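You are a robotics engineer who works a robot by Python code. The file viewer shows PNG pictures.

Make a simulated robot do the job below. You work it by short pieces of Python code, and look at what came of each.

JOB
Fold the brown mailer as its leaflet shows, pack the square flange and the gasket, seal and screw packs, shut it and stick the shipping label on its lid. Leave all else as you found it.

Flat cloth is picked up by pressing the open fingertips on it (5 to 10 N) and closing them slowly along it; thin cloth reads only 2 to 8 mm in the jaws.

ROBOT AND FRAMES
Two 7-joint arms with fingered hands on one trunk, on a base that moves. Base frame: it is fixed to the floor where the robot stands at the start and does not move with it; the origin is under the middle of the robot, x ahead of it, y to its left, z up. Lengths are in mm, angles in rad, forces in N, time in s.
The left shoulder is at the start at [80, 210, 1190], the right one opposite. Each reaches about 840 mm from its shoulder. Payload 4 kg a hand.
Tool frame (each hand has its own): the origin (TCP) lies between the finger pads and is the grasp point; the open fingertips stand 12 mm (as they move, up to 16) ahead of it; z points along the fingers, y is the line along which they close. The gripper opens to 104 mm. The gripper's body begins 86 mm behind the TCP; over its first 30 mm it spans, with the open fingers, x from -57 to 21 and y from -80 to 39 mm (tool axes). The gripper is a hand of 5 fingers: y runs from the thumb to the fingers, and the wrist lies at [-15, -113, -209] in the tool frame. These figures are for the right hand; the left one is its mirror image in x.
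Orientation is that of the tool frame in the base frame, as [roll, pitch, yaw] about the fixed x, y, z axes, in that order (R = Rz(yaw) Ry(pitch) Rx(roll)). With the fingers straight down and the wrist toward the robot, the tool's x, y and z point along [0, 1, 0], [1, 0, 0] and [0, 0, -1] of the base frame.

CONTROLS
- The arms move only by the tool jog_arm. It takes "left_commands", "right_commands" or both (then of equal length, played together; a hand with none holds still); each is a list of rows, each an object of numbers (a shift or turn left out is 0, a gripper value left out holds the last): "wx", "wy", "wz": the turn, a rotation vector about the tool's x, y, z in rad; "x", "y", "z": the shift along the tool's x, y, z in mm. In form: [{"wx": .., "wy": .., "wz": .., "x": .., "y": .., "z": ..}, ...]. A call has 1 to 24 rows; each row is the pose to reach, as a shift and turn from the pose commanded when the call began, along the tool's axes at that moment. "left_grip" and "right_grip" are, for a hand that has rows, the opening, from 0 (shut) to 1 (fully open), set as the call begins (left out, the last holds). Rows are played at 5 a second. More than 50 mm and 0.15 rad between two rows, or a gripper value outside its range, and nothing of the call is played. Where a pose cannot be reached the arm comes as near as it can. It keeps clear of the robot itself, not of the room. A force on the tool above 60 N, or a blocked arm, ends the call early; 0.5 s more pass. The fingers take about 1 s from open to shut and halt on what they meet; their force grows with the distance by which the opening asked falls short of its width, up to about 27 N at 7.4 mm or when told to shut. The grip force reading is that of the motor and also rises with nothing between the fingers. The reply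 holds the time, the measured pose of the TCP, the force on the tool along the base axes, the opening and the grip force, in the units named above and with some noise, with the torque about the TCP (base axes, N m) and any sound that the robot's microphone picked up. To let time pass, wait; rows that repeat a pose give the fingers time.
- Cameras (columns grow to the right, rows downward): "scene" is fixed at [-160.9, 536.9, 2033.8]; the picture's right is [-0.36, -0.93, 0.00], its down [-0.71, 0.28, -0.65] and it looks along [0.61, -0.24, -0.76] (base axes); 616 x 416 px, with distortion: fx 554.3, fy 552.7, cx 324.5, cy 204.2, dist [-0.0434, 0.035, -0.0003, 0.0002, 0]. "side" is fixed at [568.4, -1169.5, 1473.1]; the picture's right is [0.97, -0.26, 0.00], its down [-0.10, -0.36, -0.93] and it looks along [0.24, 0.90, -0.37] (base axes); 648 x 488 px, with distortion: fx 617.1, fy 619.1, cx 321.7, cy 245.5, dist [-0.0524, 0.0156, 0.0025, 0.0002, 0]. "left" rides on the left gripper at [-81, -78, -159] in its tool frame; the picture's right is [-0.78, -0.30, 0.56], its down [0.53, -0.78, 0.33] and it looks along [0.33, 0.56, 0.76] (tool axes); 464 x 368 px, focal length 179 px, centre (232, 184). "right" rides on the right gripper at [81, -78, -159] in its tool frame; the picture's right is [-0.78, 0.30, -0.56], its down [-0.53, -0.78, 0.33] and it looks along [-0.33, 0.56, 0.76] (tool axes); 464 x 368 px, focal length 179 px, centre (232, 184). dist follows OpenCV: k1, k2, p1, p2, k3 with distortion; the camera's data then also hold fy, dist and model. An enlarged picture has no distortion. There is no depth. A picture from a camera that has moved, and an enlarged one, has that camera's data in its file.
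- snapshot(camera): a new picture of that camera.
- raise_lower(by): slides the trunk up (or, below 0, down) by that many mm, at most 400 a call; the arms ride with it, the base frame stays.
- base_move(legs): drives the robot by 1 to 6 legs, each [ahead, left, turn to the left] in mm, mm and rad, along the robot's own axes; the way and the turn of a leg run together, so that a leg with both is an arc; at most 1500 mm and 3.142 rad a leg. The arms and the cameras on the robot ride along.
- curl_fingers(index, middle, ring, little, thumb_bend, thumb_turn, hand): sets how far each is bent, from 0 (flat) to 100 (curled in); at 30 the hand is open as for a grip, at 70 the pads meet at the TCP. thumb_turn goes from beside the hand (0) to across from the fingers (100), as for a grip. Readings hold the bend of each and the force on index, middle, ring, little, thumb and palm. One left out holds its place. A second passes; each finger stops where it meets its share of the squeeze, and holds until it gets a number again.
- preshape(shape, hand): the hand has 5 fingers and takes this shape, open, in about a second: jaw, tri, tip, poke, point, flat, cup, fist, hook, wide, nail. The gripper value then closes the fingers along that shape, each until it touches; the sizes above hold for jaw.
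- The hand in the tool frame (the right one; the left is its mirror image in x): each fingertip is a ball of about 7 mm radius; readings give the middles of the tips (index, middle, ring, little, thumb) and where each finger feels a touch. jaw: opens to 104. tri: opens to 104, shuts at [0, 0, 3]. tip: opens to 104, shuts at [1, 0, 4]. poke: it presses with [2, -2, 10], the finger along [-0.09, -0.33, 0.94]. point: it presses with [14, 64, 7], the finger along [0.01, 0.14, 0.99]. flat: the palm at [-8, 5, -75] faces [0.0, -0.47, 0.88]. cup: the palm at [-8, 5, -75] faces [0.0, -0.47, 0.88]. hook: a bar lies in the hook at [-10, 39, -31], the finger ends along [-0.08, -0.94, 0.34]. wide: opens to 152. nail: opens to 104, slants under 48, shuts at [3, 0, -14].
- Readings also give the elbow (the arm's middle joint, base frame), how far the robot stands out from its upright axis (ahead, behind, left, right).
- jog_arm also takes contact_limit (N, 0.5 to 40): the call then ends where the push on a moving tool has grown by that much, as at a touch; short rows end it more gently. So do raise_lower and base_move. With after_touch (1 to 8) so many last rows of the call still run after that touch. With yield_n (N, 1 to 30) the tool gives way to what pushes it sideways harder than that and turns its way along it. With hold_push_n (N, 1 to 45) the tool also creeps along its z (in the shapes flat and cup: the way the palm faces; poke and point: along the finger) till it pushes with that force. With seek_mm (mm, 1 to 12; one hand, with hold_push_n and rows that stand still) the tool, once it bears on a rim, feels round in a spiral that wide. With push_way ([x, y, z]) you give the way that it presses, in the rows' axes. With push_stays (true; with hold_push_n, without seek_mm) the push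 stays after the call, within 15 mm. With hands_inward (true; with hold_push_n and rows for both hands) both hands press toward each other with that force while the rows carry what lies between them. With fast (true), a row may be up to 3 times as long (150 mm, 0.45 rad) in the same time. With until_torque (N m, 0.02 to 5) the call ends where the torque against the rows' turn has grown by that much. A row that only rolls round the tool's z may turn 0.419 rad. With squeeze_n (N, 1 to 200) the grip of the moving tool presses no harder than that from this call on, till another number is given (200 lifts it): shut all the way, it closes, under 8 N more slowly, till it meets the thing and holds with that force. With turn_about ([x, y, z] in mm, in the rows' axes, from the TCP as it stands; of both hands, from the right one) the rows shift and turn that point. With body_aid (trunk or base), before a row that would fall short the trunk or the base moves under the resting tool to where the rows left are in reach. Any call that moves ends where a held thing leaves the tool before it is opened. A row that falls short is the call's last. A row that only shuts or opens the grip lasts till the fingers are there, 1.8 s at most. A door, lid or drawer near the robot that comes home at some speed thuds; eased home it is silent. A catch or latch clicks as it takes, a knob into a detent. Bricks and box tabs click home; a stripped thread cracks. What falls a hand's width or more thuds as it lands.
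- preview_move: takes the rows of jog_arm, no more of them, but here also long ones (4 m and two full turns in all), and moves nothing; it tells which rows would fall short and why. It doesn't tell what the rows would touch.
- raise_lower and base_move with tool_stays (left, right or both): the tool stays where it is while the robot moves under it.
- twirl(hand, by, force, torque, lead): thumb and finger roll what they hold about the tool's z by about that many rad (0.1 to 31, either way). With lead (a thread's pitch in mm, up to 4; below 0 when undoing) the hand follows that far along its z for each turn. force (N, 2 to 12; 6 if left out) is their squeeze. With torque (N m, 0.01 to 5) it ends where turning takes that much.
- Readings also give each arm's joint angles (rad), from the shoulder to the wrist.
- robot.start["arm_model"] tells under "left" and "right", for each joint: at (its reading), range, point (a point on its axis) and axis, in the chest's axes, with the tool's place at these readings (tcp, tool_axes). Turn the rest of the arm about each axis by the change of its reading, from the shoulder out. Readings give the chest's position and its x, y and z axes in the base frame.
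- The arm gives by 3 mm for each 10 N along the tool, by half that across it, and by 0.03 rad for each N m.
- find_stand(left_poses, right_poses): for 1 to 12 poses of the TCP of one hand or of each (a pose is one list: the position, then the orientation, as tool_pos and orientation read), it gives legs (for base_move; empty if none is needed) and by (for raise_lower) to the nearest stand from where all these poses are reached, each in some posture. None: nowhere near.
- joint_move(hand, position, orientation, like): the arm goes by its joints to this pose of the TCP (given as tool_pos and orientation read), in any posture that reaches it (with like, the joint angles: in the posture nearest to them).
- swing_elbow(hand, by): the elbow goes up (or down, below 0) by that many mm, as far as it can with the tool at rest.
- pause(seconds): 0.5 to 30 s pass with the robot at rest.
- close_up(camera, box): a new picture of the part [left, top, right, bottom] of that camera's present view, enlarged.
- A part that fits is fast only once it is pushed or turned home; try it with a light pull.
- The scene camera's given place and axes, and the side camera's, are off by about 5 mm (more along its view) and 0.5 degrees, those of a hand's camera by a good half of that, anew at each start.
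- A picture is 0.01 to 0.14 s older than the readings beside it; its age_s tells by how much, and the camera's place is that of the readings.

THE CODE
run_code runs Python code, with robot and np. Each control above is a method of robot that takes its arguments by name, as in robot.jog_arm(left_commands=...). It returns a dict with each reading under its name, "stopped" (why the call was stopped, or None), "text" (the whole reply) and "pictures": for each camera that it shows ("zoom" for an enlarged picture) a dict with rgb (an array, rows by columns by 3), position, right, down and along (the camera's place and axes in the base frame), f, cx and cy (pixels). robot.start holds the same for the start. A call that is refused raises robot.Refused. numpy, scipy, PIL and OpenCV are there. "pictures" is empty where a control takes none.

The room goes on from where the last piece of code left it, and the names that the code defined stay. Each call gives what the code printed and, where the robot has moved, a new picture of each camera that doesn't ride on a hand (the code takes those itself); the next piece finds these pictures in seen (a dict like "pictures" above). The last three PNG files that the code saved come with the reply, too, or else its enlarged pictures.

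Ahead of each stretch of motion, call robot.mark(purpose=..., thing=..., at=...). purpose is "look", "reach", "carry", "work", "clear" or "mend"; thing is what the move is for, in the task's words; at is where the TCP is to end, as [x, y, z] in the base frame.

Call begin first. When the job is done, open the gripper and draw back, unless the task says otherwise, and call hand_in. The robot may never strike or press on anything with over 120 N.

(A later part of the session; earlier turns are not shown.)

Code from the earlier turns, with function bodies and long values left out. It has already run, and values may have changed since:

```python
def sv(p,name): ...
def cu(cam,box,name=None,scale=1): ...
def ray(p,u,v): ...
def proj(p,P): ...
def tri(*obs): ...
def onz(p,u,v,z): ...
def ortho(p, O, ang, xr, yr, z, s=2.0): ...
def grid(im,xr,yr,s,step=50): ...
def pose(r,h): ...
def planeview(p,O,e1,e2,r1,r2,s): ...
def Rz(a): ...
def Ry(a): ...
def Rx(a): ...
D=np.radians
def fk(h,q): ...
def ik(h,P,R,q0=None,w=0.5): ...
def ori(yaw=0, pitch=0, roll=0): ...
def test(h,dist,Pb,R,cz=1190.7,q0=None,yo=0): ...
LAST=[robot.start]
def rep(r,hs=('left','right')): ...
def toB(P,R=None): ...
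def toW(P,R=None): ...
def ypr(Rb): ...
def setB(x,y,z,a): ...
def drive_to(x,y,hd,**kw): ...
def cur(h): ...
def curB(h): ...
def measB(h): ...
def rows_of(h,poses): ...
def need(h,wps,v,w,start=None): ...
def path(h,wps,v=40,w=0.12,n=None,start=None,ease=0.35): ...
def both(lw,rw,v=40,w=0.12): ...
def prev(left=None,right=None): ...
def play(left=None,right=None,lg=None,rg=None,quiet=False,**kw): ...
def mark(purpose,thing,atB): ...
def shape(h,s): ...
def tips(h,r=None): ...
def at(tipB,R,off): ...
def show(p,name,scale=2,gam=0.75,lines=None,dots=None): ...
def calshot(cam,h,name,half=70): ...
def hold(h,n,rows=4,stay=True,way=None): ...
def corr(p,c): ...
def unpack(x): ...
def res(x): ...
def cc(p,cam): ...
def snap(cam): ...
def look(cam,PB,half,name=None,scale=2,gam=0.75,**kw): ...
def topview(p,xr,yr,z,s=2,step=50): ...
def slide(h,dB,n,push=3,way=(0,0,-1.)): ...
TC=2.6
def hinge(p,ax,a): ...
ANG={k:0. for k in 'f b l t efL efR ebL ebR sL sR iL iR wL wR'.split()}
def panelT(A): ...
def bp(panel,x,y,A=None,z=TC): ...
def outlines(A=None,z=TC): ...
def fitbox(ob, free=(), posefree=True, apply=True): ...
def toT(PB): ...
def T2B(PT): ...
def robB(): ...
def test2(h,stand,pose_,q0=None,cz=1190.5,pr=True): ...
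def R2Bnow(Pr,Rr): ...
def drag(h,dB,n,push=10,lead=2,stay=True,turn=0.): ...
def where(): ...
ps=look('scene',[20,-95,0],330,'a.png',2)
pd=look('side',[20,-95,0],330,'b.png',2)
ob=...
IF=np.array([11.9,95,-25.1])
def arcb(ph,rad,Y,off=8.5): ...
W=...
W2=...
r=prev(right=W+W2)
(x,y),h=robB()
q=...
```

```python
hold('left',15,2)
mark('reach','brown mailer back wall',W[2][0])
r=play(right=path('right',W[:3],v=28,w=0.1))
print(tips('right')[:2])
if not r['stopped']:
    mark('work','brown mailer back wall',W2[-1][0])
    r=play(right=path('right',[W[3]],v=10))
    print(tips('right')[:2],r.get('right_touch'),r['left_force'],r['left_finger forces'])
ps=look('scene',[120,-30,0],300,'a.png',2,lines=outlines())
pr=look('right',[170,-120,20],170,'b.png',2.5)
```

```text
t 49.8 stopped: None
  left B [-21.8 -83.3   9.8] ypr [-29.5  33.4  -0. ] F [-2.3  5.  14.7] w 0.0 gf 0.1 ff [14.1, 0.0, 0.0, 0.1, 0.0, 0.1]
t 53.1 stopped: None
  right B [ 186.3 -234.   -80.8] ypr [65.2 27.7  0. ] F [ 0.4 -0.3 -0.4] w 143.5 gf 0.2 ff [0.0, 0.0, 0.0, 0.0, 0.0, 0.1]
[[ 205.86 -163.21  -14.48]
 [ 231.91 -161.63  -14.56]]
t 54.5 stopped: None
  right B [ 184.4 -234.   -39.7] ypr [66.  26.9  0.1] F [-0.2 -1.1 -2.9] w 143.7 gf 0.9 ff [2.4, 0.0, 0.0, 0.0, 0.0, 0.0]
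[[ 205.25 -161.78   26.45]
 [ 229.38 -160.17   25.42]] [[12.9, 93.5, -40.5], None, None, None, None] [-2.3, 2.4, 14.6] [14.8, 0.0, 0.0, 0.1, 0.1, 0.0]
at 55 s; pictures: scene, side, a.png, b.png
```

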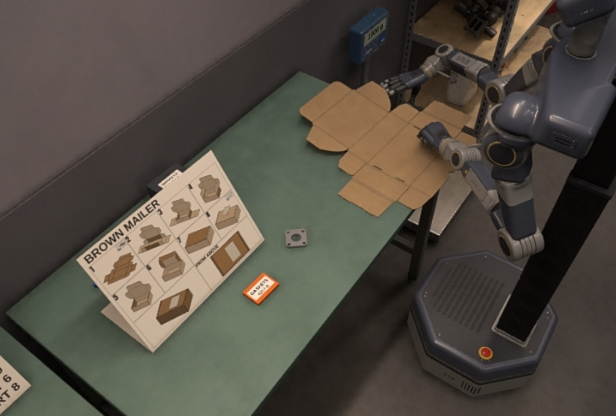

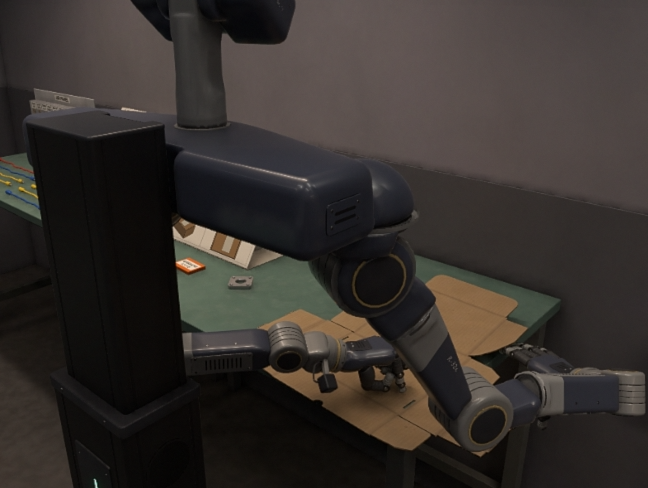

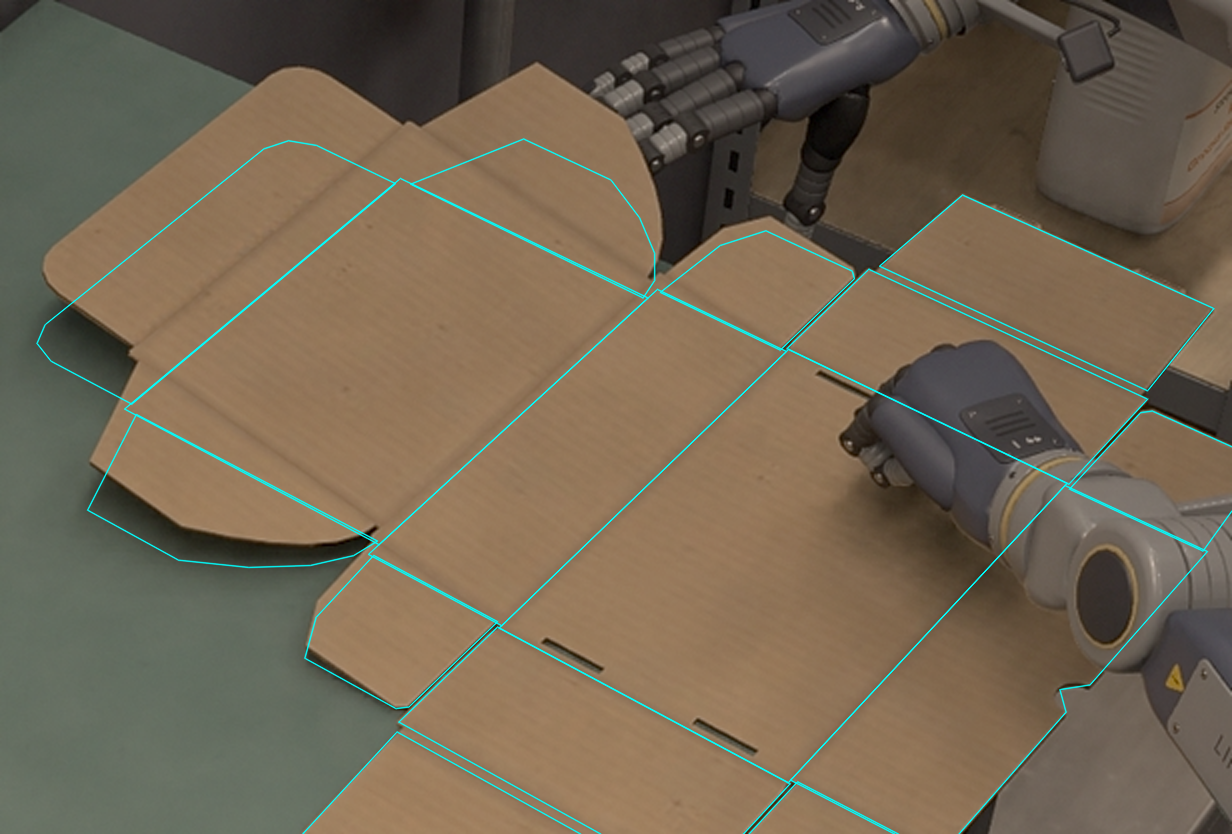

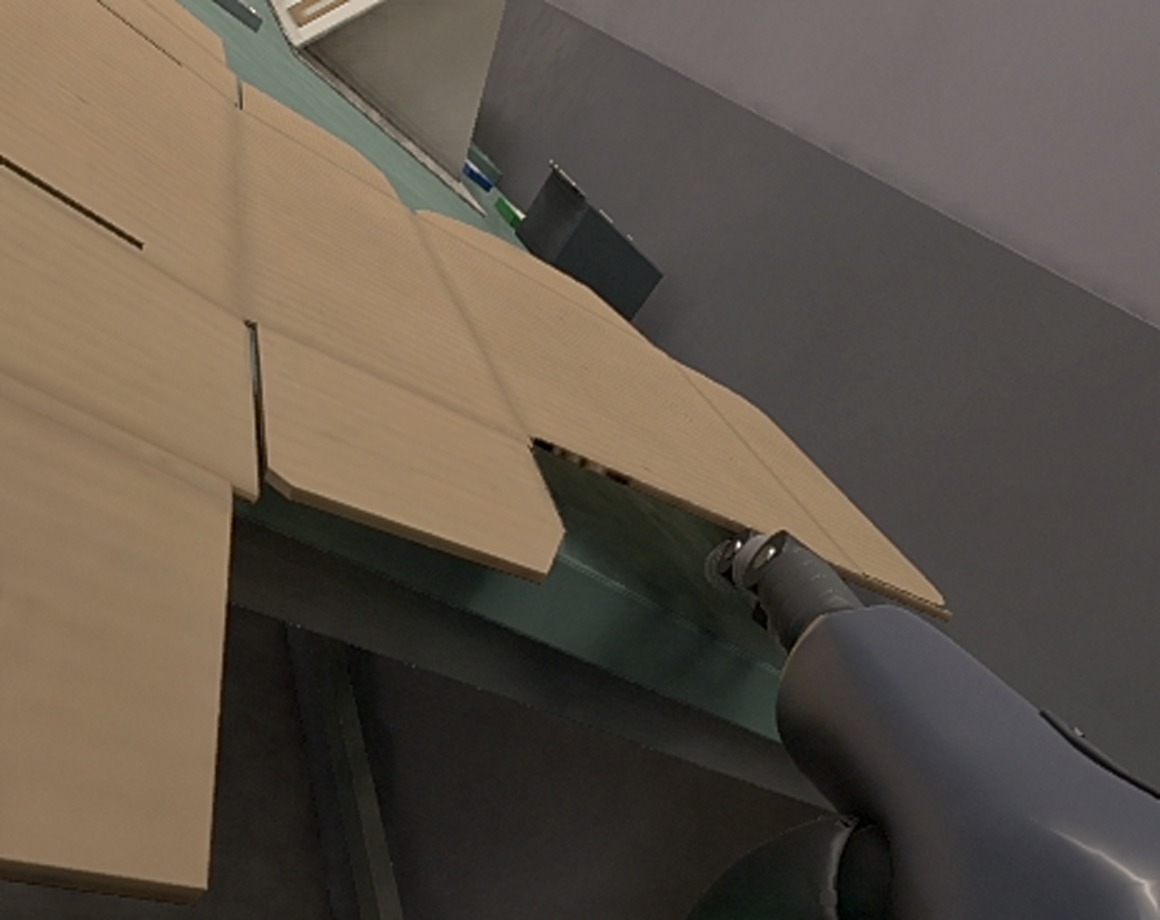

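```python
ob=[(ps,2,'base',-41.8,119.2,TC,726,736),(ps,2,'base',41.8,119.2,TC,573,654),(ps,2,'wL',279.5,181.6,TC,90,461),(ps,2,'wR',279.5,-181.6,TC,537,63),(ps,2,'iR',73,-283.6,TC,963,196),(ps,2,'iR',-73,-283.6,TC,1213,310),
(ps,2,'l',311,114.5,TC,130,353),(ps,2,'l',311,-114.5,TC,408,122),(ps,2,'ebR',138,-196.5,TC,769,216),(ps,2,'l',158,114,TC,377,524),(ps,2,'ebL',138,196.5,TC,308,643),
(pr,2.5,'ebR',138,-196.5,TC,543,570),(pr,2.5,'b',156,-123,TC,531,443),(pr,2.5,'base',81,-123.6,TC,248,321)]
fitbox(ob,['b','l','wR'],apply=False)
```

```text
shift [-0.56  0.7 ] turn 0.01 {'b': np.float64(10.5), 'l': np.float64(-1.5), 'wR': np.float64(17.7)} res [1.4 1.6 0.3 0.4 0.4 0.6 0.8 0.2 0.5 1.5 0.5 1.2 0.2 1.8]
at 55 s; pictures: none, as the robot has not moved
```

```python
W2=[at(arcb(20,108,-118),ori(74,28),IF),at(arcb(32,88,-106),ori(84,28),IF),at(arcb(48,72,-106),ori(90,27,-8),IF),at(arcb(65,68,-106),ori(93,22,-16),IF),at(arcb(80,68,-106),ori(92,18,-22),IF),at(arcb(96,68,-106),ori(90,14,-27),IF),at(arcb(112,68,-106),ori(88,10,-30),IF)]
pp=path('right',W2,v=12,w=0.06);print(len(pp))
r=prev(right=pp)
for w in W2: print((w[0]+w[1]@np.array([0.6,-60,1.4])).round(0),(w[0]+w[1]@np.array([81,-78,-159])).round(0))
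if 'every row' in r['text']:
    r=play(right=pp)
    print(tips('right')[:2],r.get('right_touch'),r['left_force'],r['left_finger forces'])
    ps=look('scene',[50,0,80],330,'a.png',2,lines=outlines({**ANG,'b':112}))
    pr=look('right',[50,-100,80],300,'b.png',2.5)
    pd=look('side',[50,-50,100],330,'c.png',2,lines=outlines({**ANG,'b':112}))
```

```text
20
preview: every row is in reach
right fingertips at the last pose, as now bent (base frame): [[1043.0, -255.0, 869.0], [1058.0, -236.0, 876.0], [1077.0, -238.0, 889.0], [1100.0, -254.0, 907.0], [1135.0, -376.0, 824.0]]
[ 160. -241.  -66.] [  58. -306.   67.]
[ 156. -231.  -55.] [  67. -313.   78.]
[ 148. -233.  -43.] [  46. -316.   80.]
[ 141. -240.  -19.] [  23. -313.   96.]
[ 124. -246.   -0.] [  -8. -305.  107.]
[ 102. -252.   14.] [ -42. -295.  113.]
[  79. -256.   24.] [ -72. -286.  118.]
t 59.1 stopped: None
  right B [  80.7 -199.    35.4] ypr [ 87.8  10.2 -29.8] F [ 2.4 -0.   0.5] w 142.2 gf 1.6 ff [2.8, 0.1, 0.0, 0.0, 0.0, 0.0]
[[  58.02 -106.36   63.38]
 [  83.93  -98.54   76.58]] [[20.8, 80.6, -35.0], None, None, None, None] [-2.8, 1.2, 15.1] [15.1, 0.0, 0.1, 0.0, 0.1, 0.1]
at 60 s; pictures: scene, side, a.png, b.png, c.png
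```

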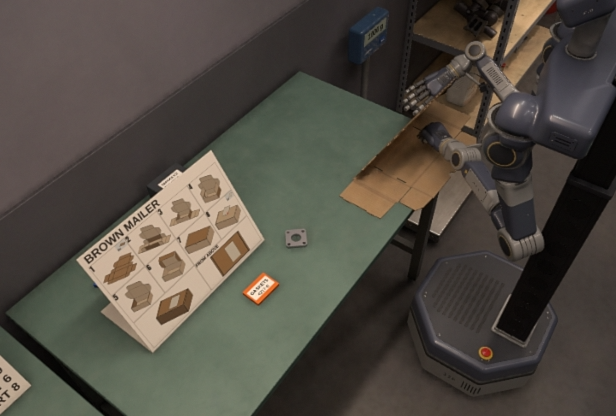

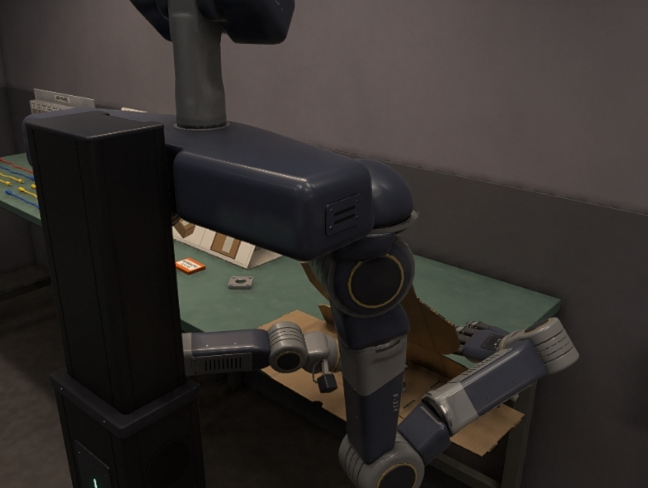

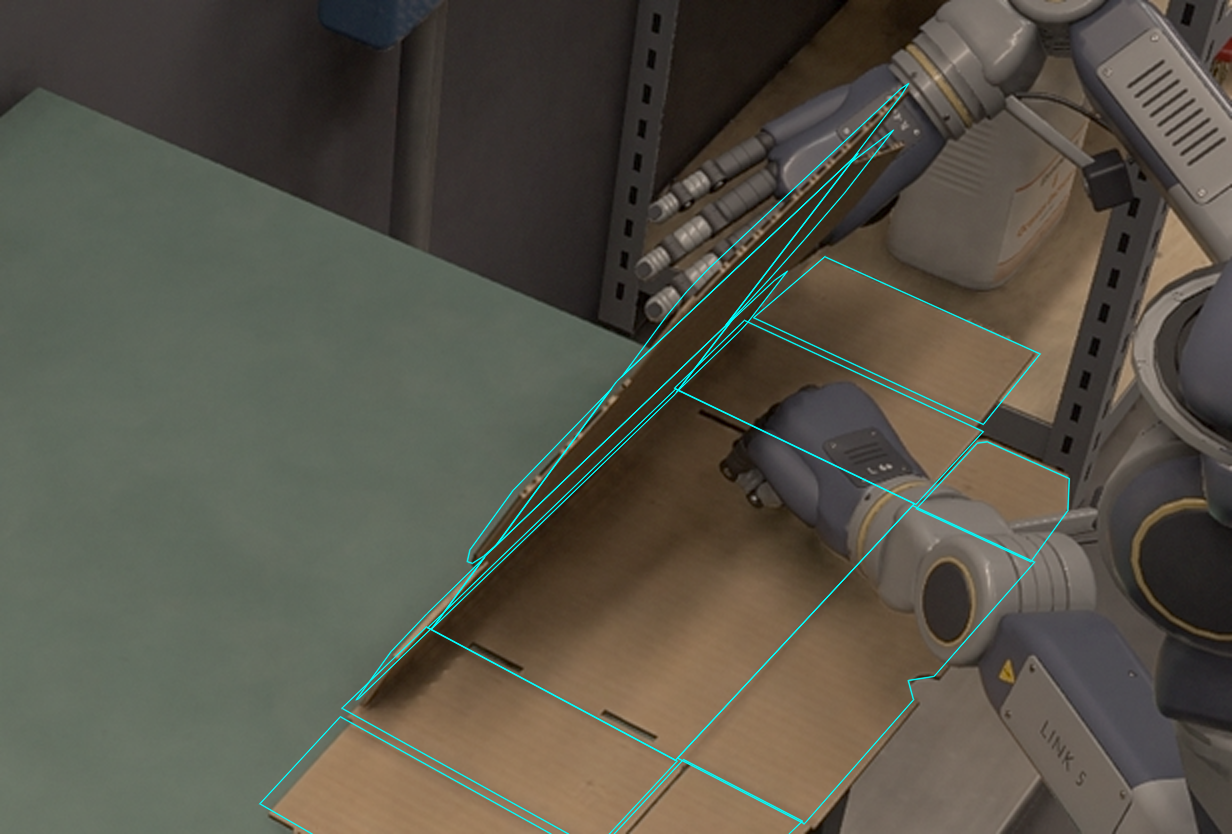

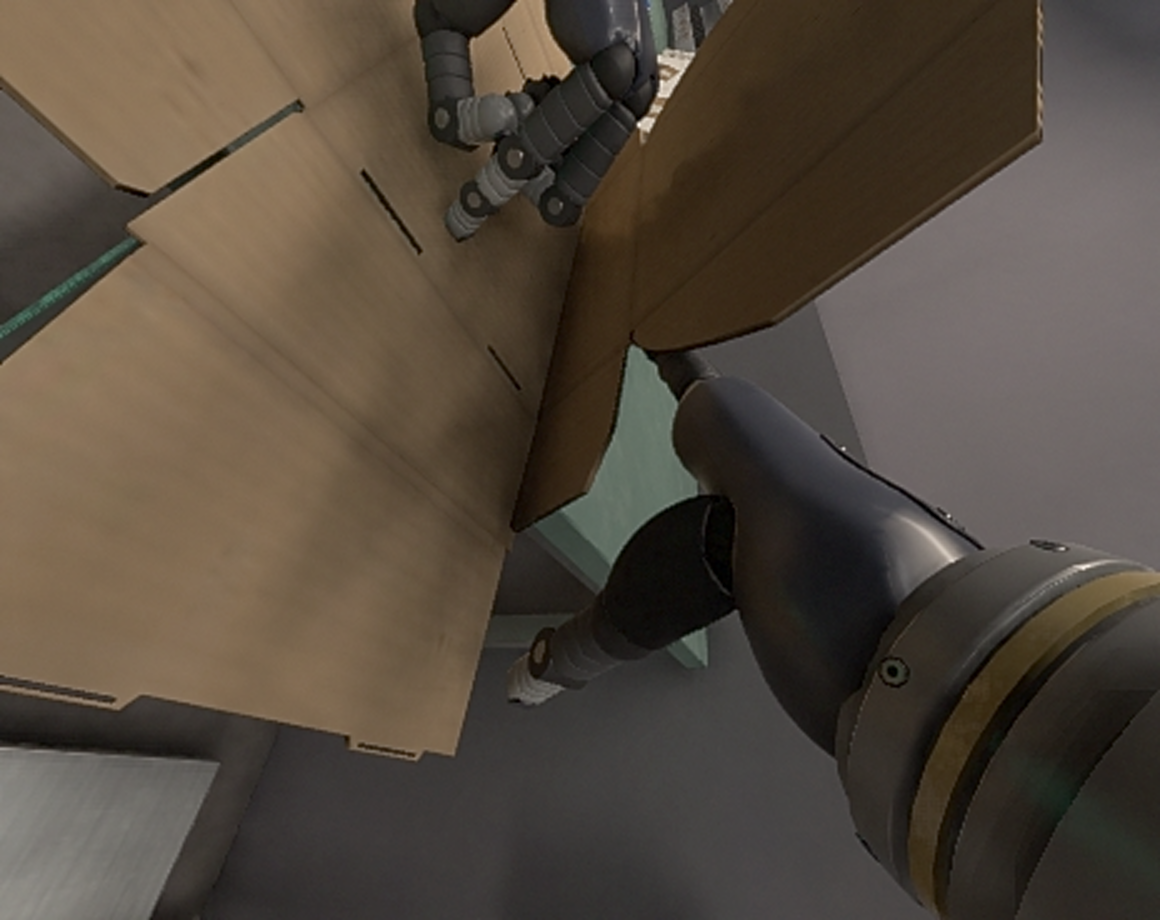

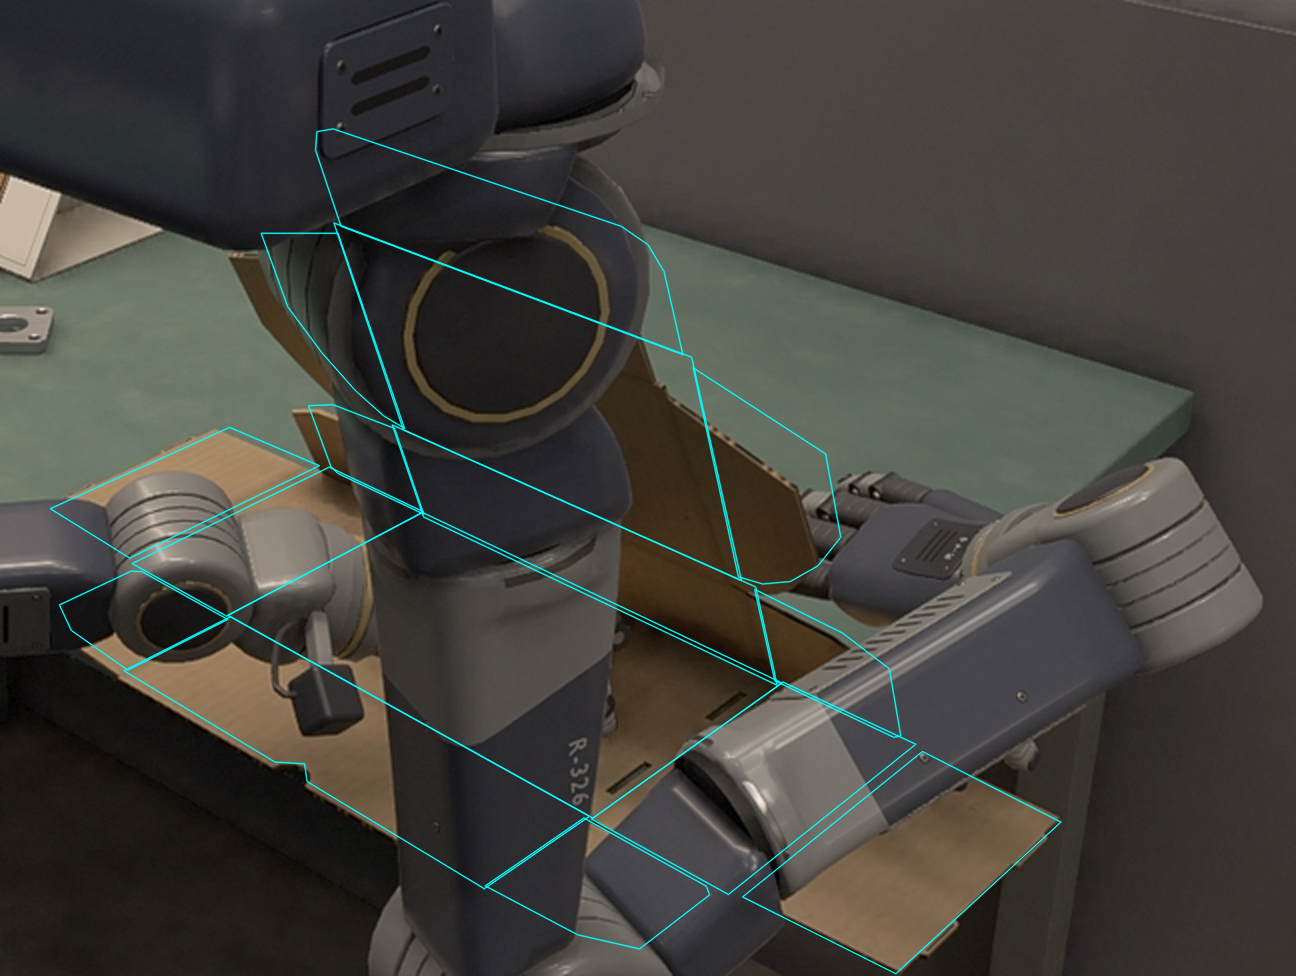

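```python
ob=[(pd,2,'wL',279.5,181.6,TC,231,256),(pd,2,'wR',279.5,-181.6,TC,795,489),(pd,2,'l',311,-114.5,TC,657,384),(pd,2,'ebL',138,196.5,TC,292,411),(pd,2,'iR',-73,-283.6,TC,897,970),(pd,2,'base',-41.8,-119.2,TC,629,778),(pd,2,'base',41.8,-119.2,TC,727,705),
(ps,2,'base',-41.8,119.2,TC,629,725),(ps,2,'base',41.8,119.2,TC,496,657),(ps,2,'iR',-73,-283.6,TC,1037,354),(pr,2.5,'b',156,-114.5,TC,633,337),(pr,2.5,'base',41.8,-119.2,TC,504,368),(pr,2.5,'base',-41.8,-119.2,TC,391,212),(pr,2.5,'ebR',138,-196.5,TC,586,490)]
ANG.update(b=115,l=0,wR=10)
fitbox(ob,['b','l','wR','ebR'])
mark('clear','brown mailer back wall',W2[4][0])
r=play(right=path('right',[W2[5],at(arcb(78,70,-112),ori(88,16,-24),IF)],v=10,w=0.06))
print(r.get('right_touch'))
ps=look('scene',[50,0,100],330,'a.png',2,lines=outlines({**ANG,'b':90}))
pr=look('right',[50,-100,80],300,'b.png',2.5)
pd=look('side',[50,-50,100],330,'c.png',2,lines=outlines({**ANG,'b':90}))
```

```text
shift [-3.62  1.76] turn 0.95 {'b': np.float64(115.4), 'l': np.float64(2.5), 'wR': np.float64(4.8), 'ebR': np.float64(2.2)} res [0.7 0.9 2.3 0.7 0.8 1.2 1.5 1.2 0.9 0.6 0.3 2.6 1.8 1.5]
t 61.9 stopped: None
  right B [ 121.4 -197.8   25.6] ypr [ 88.   16.2 -24. ] F [ 0.1 -0.2  0. ] w 148.1 gf 0.3 ff [0.3, 0.1, 0.0, 0.0, 0.0, 0.1]
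[[15.7, 71.9, -61.4], None, None, None, None]
at 65 s; pictures: scene, side, a.png, b.png, c.png
```

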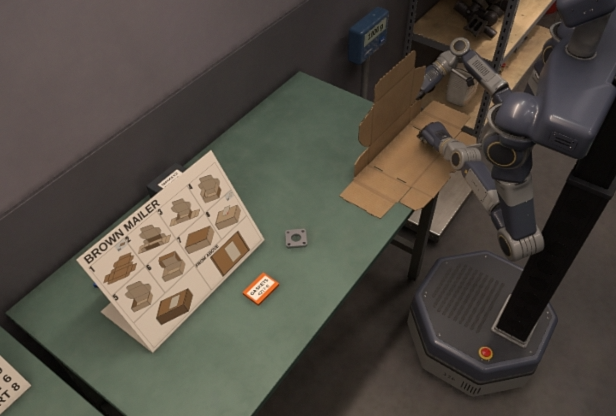

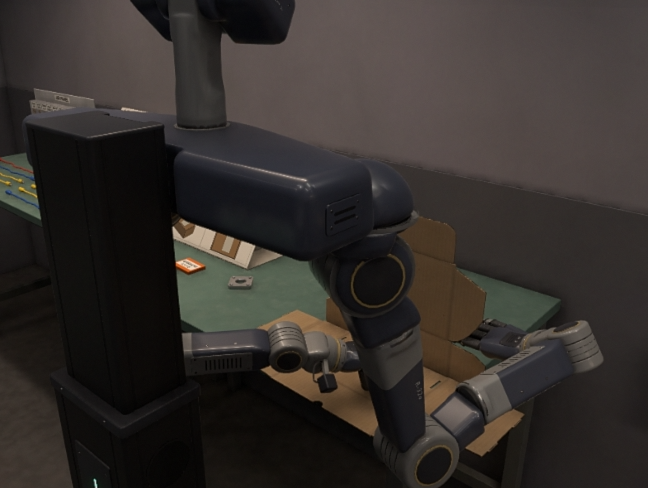

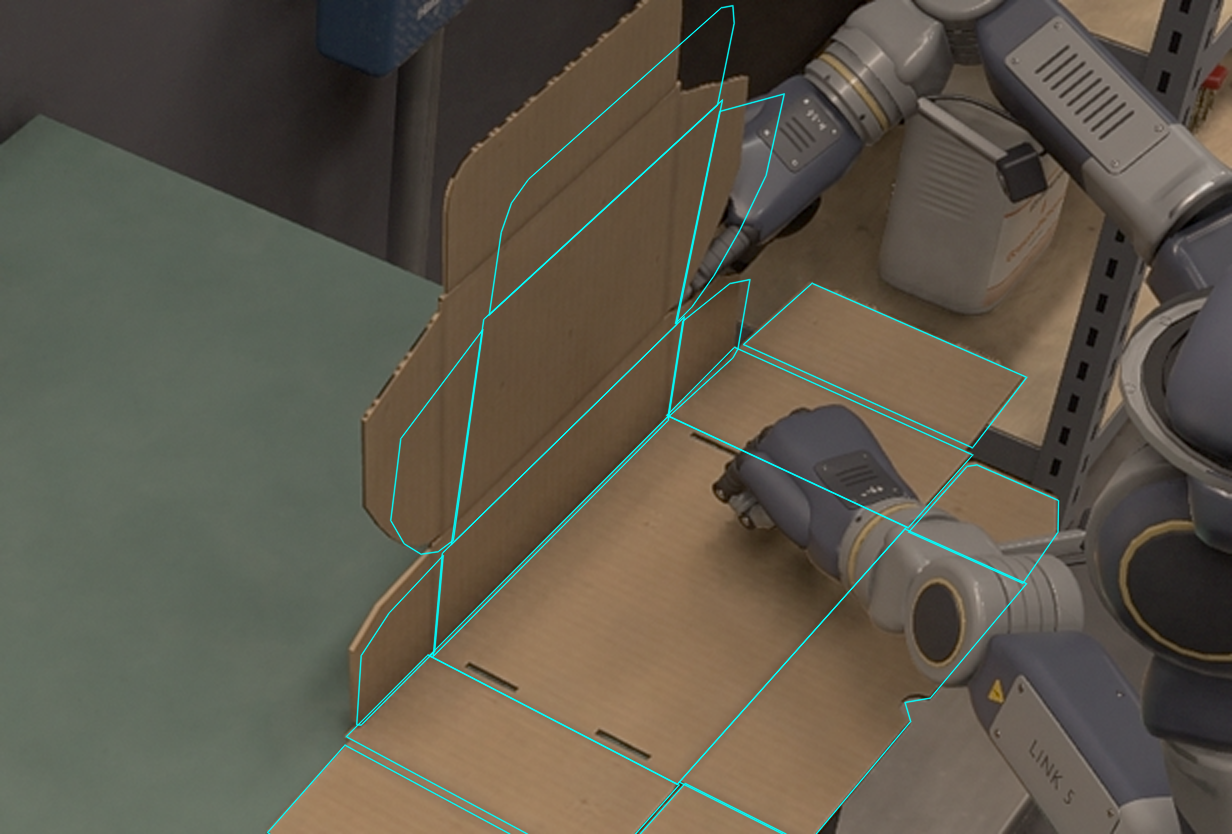

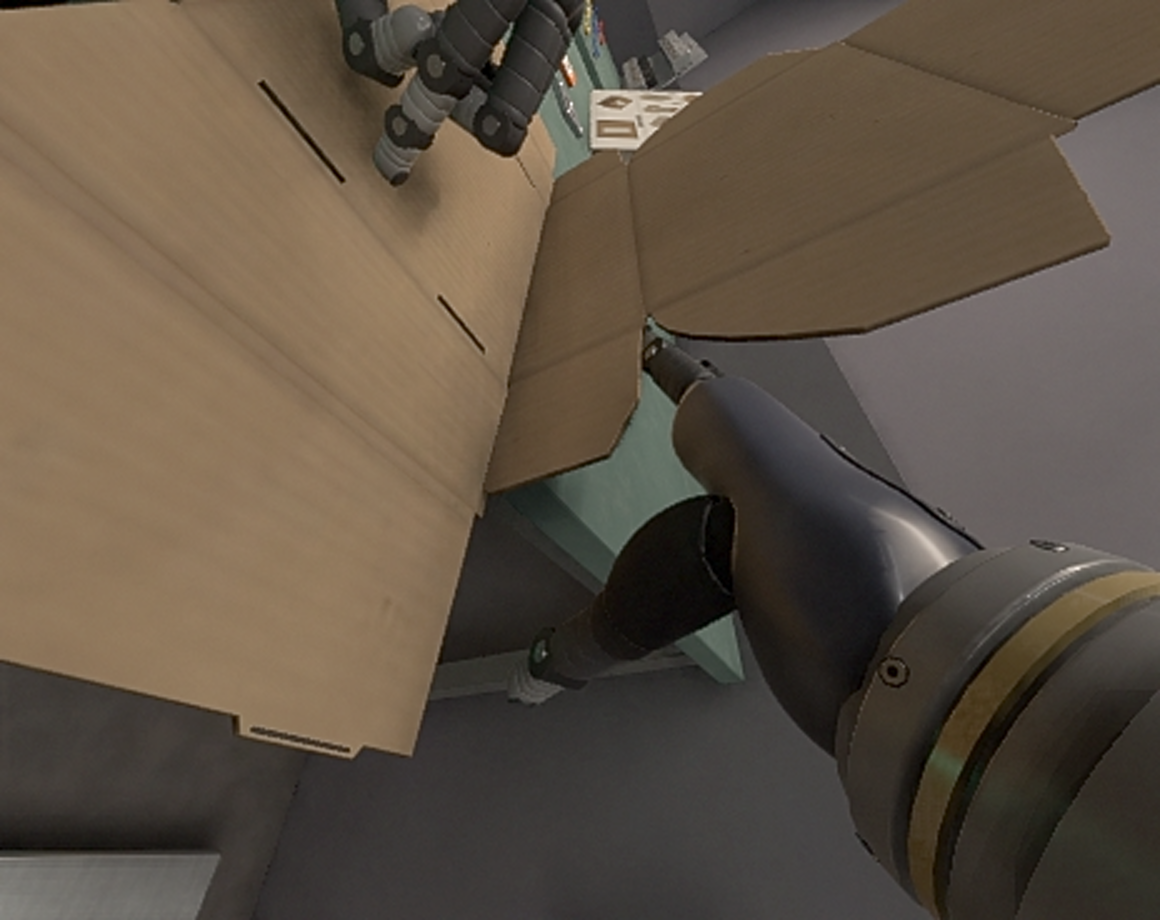

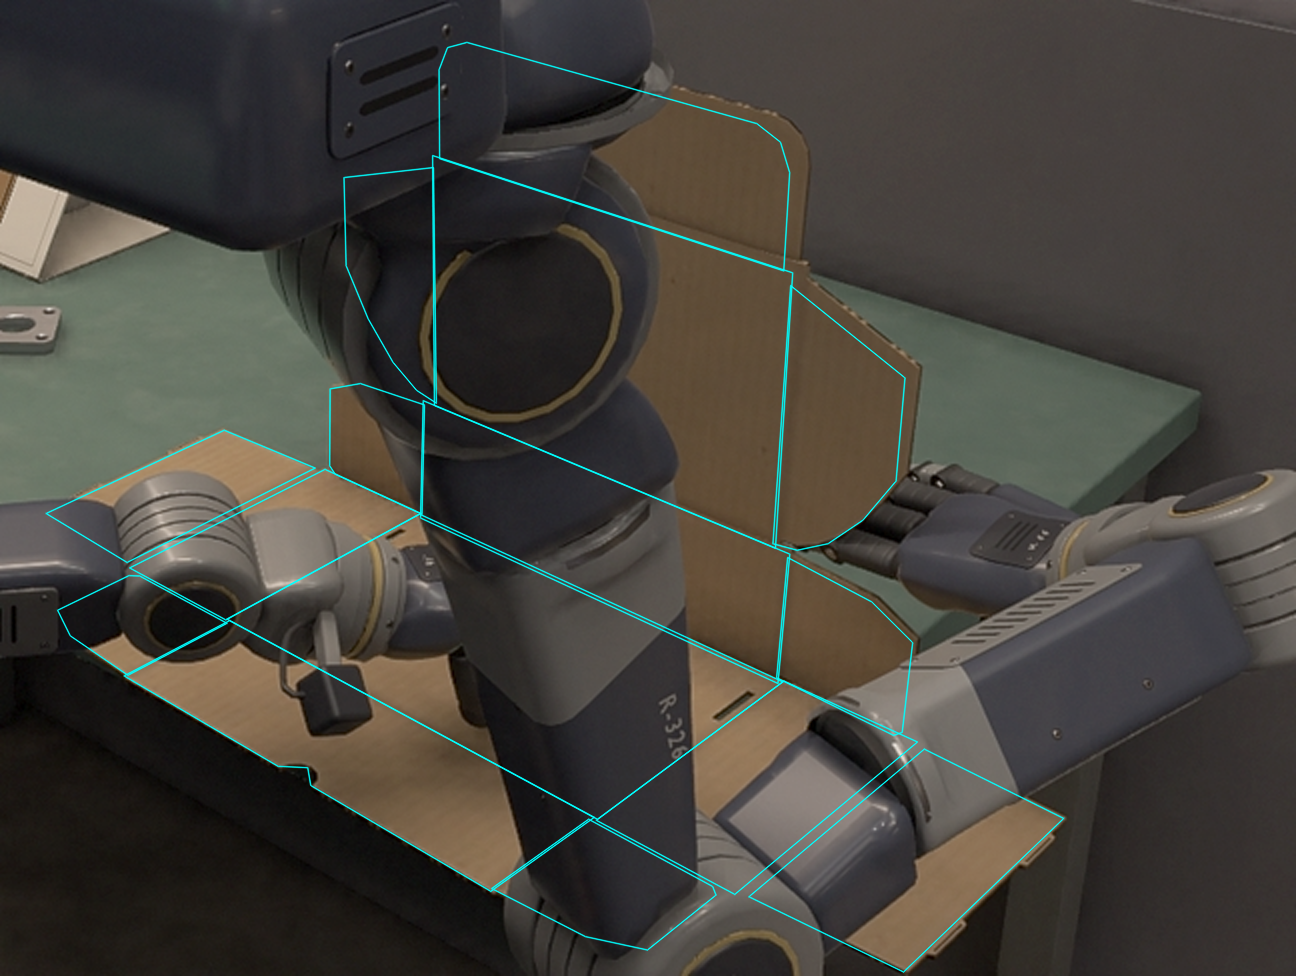

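```python
ob=[(pd,2,'wR',279.5,-181.6,TC,917,366),(pd,2,'l',311,-114.5,TC,806,263),(pd,2,'iR',-73,-283.6,TC,905,970),(pd,2,'base',41.8,-119.2,TC,733,706),
(ps,2,'base',-41.8,119.2,TC,623,745),(ps,2,'base',41.8,119.2,TC,492,676),(ps,2,'iR',-73,-283.6,TC,1025,378),(ps,2,'wL',279.5,181.6,TC,366,420),(ps,2,'l',311,114.5,TC,443,299),(ps,2,'ebL',138,196.5,TC,353,652),(ps,2,'wR',279.5,-181.6,TC,747,80),(pr,2.5,'b',156,-114.5,TC,648,317),(pr,2.5,'base',41.8,-119.2,TC,461,324),(pr,2.5,'base',-41.8,-119.2,TC,302,132),(pr,2.5,'ebR',138,-196.5,TC,610,455)]
ANG.update(b=85,l=0)
fitbox(ob,['b','l','wR','ebR'])
mark('work','brown mailer back wall',[50,-195,30])
W3=[at(arcb(96,68,-106),ori(90,14,-27),IF),at(arcb(112,68,-106),ori(88,10,-30),IF),at(arcb(127,68,-106),ori(88,6,-34),IF)]
pp=path('right',W3,v=14,w=0.06);pp=pp+[pp[-1]]*2
r=play(right=pp)
print(tips('right')[:2],r.get('right_touch'),r['left_force'],r['left_finger forces'],r.get('left_touch'))
pr=look('right',[50,-100,80],300,'b.png',2.5,lines=outlines({**ANG,'b':130}))
pd=look('side',[50,-50,100],330,'c.png',2,lines=outlines({**ANG,'b':130}))
```

```text
shift [0.44 0.26] turn -0.04 {'b': np.float64(86.6), 'l': np.float64(-1.0), 'wR': np.float64(4.5), 'ebR': np.float64(2.7)} res [4.6 6.3 1.  0.5 1.  1.5 0.7 1.2 1.  0.5 2.8 1.4 0.3 0.4 0.2]
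t 67.0 stopped: None
  right B [  67.2 -199.3   38.2] ypr [ 87.8   6.  -33.6] F [0.8 0.1 1.5] w 141.8 gf 0.3 ff [1.4, 0.1, 0.0, 0.1, 0.0, 0.0]
[[  55.21 -106.89   66.9 ]
 [  69.    -96.05   71.83]] [[16.7, 46.2, -68.0], None, None, None, None] [-1.7, 0.8, 14.4] [14.5, 0.1, 0.1, 0.0, 0.0, 0.1] [[-2.9, 0.9, 7.4], None, None, None, None]
at 68 s; pictures: scene, side, b.png, c.png
```

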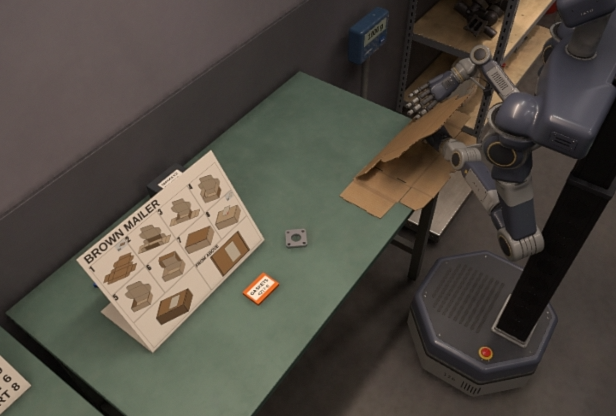

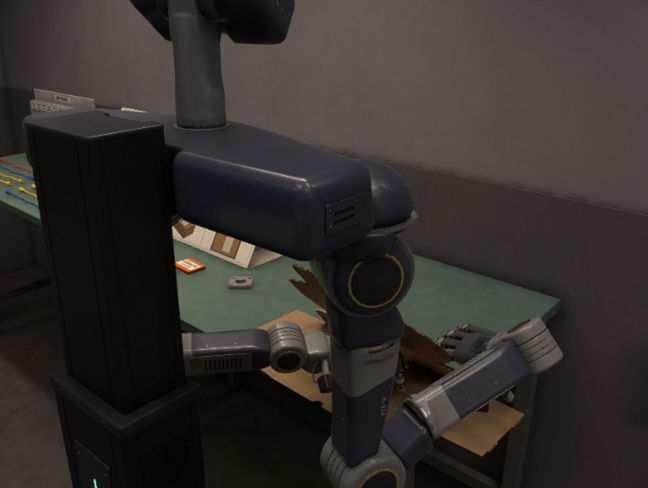

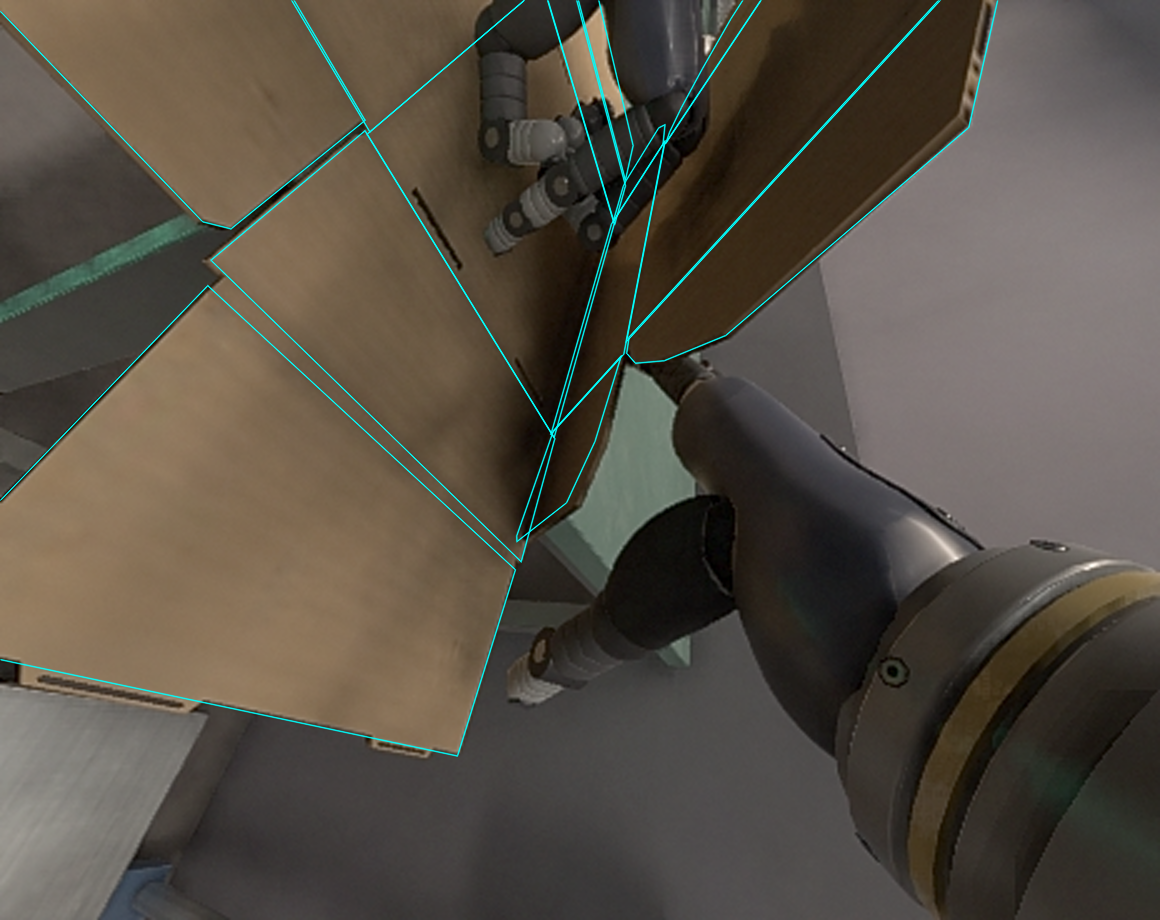

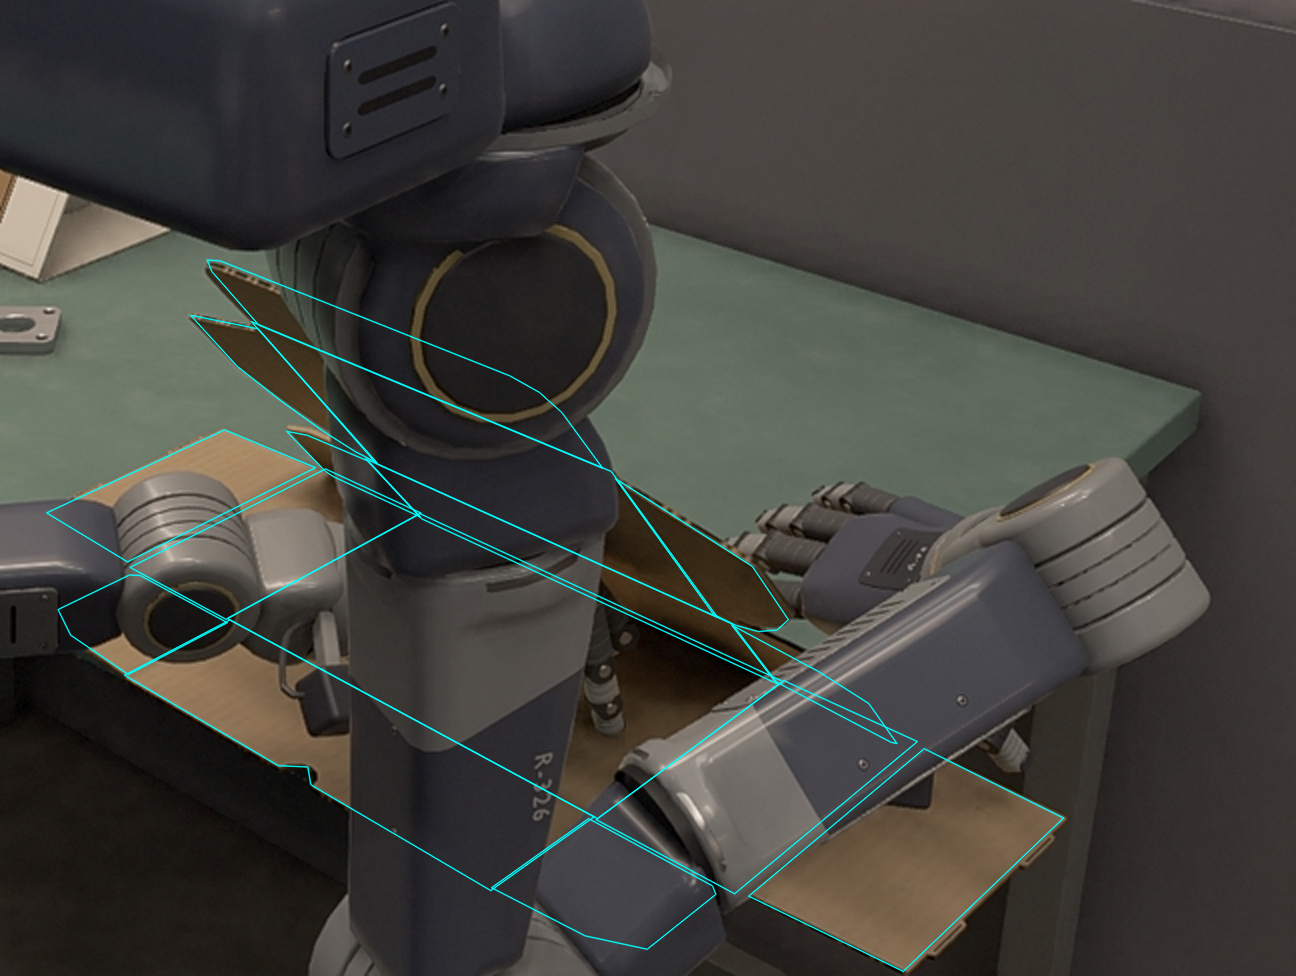

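```python
Wout=[at(arcb(100,66,-108),ori(90,14,-25),IF),at(arcb(76,64,-135),ori(88,18,-18),IF),at((104,-225,75),ori(84,18,-8),IF)]
mark('clear','brown mailer back wall',Wout[-1][0])
r=play(right=path('right',Wout,v=22,w=0.08))
ps=look('scene',[50,0,120],330,'a.png',2,lines=outlines({**ANG,'b':90,'l':0}))
pr=look('right',[50,-100,80],400,'b.png',2.5,lines=outlines({**ANG,'b':90,'l':0}))
pl=look('left',[50,-100,80],400,'c.png',2.5,lines=outlines({**ANG,'b':90,'l':0}))
```

```text
t 70.1 stopped: None
  right B [ 110.  -310.4   24.3] ypr [84.1 17.9 -7.7] F [ 0.1  1.  -0.3] w 145.3 gf 0.0 ff [0.0, 0.1, 0.0, 0.0, 0.1, 0.0]
at 70 s; pictures: scene, side, a.png, b.png, c.png
```

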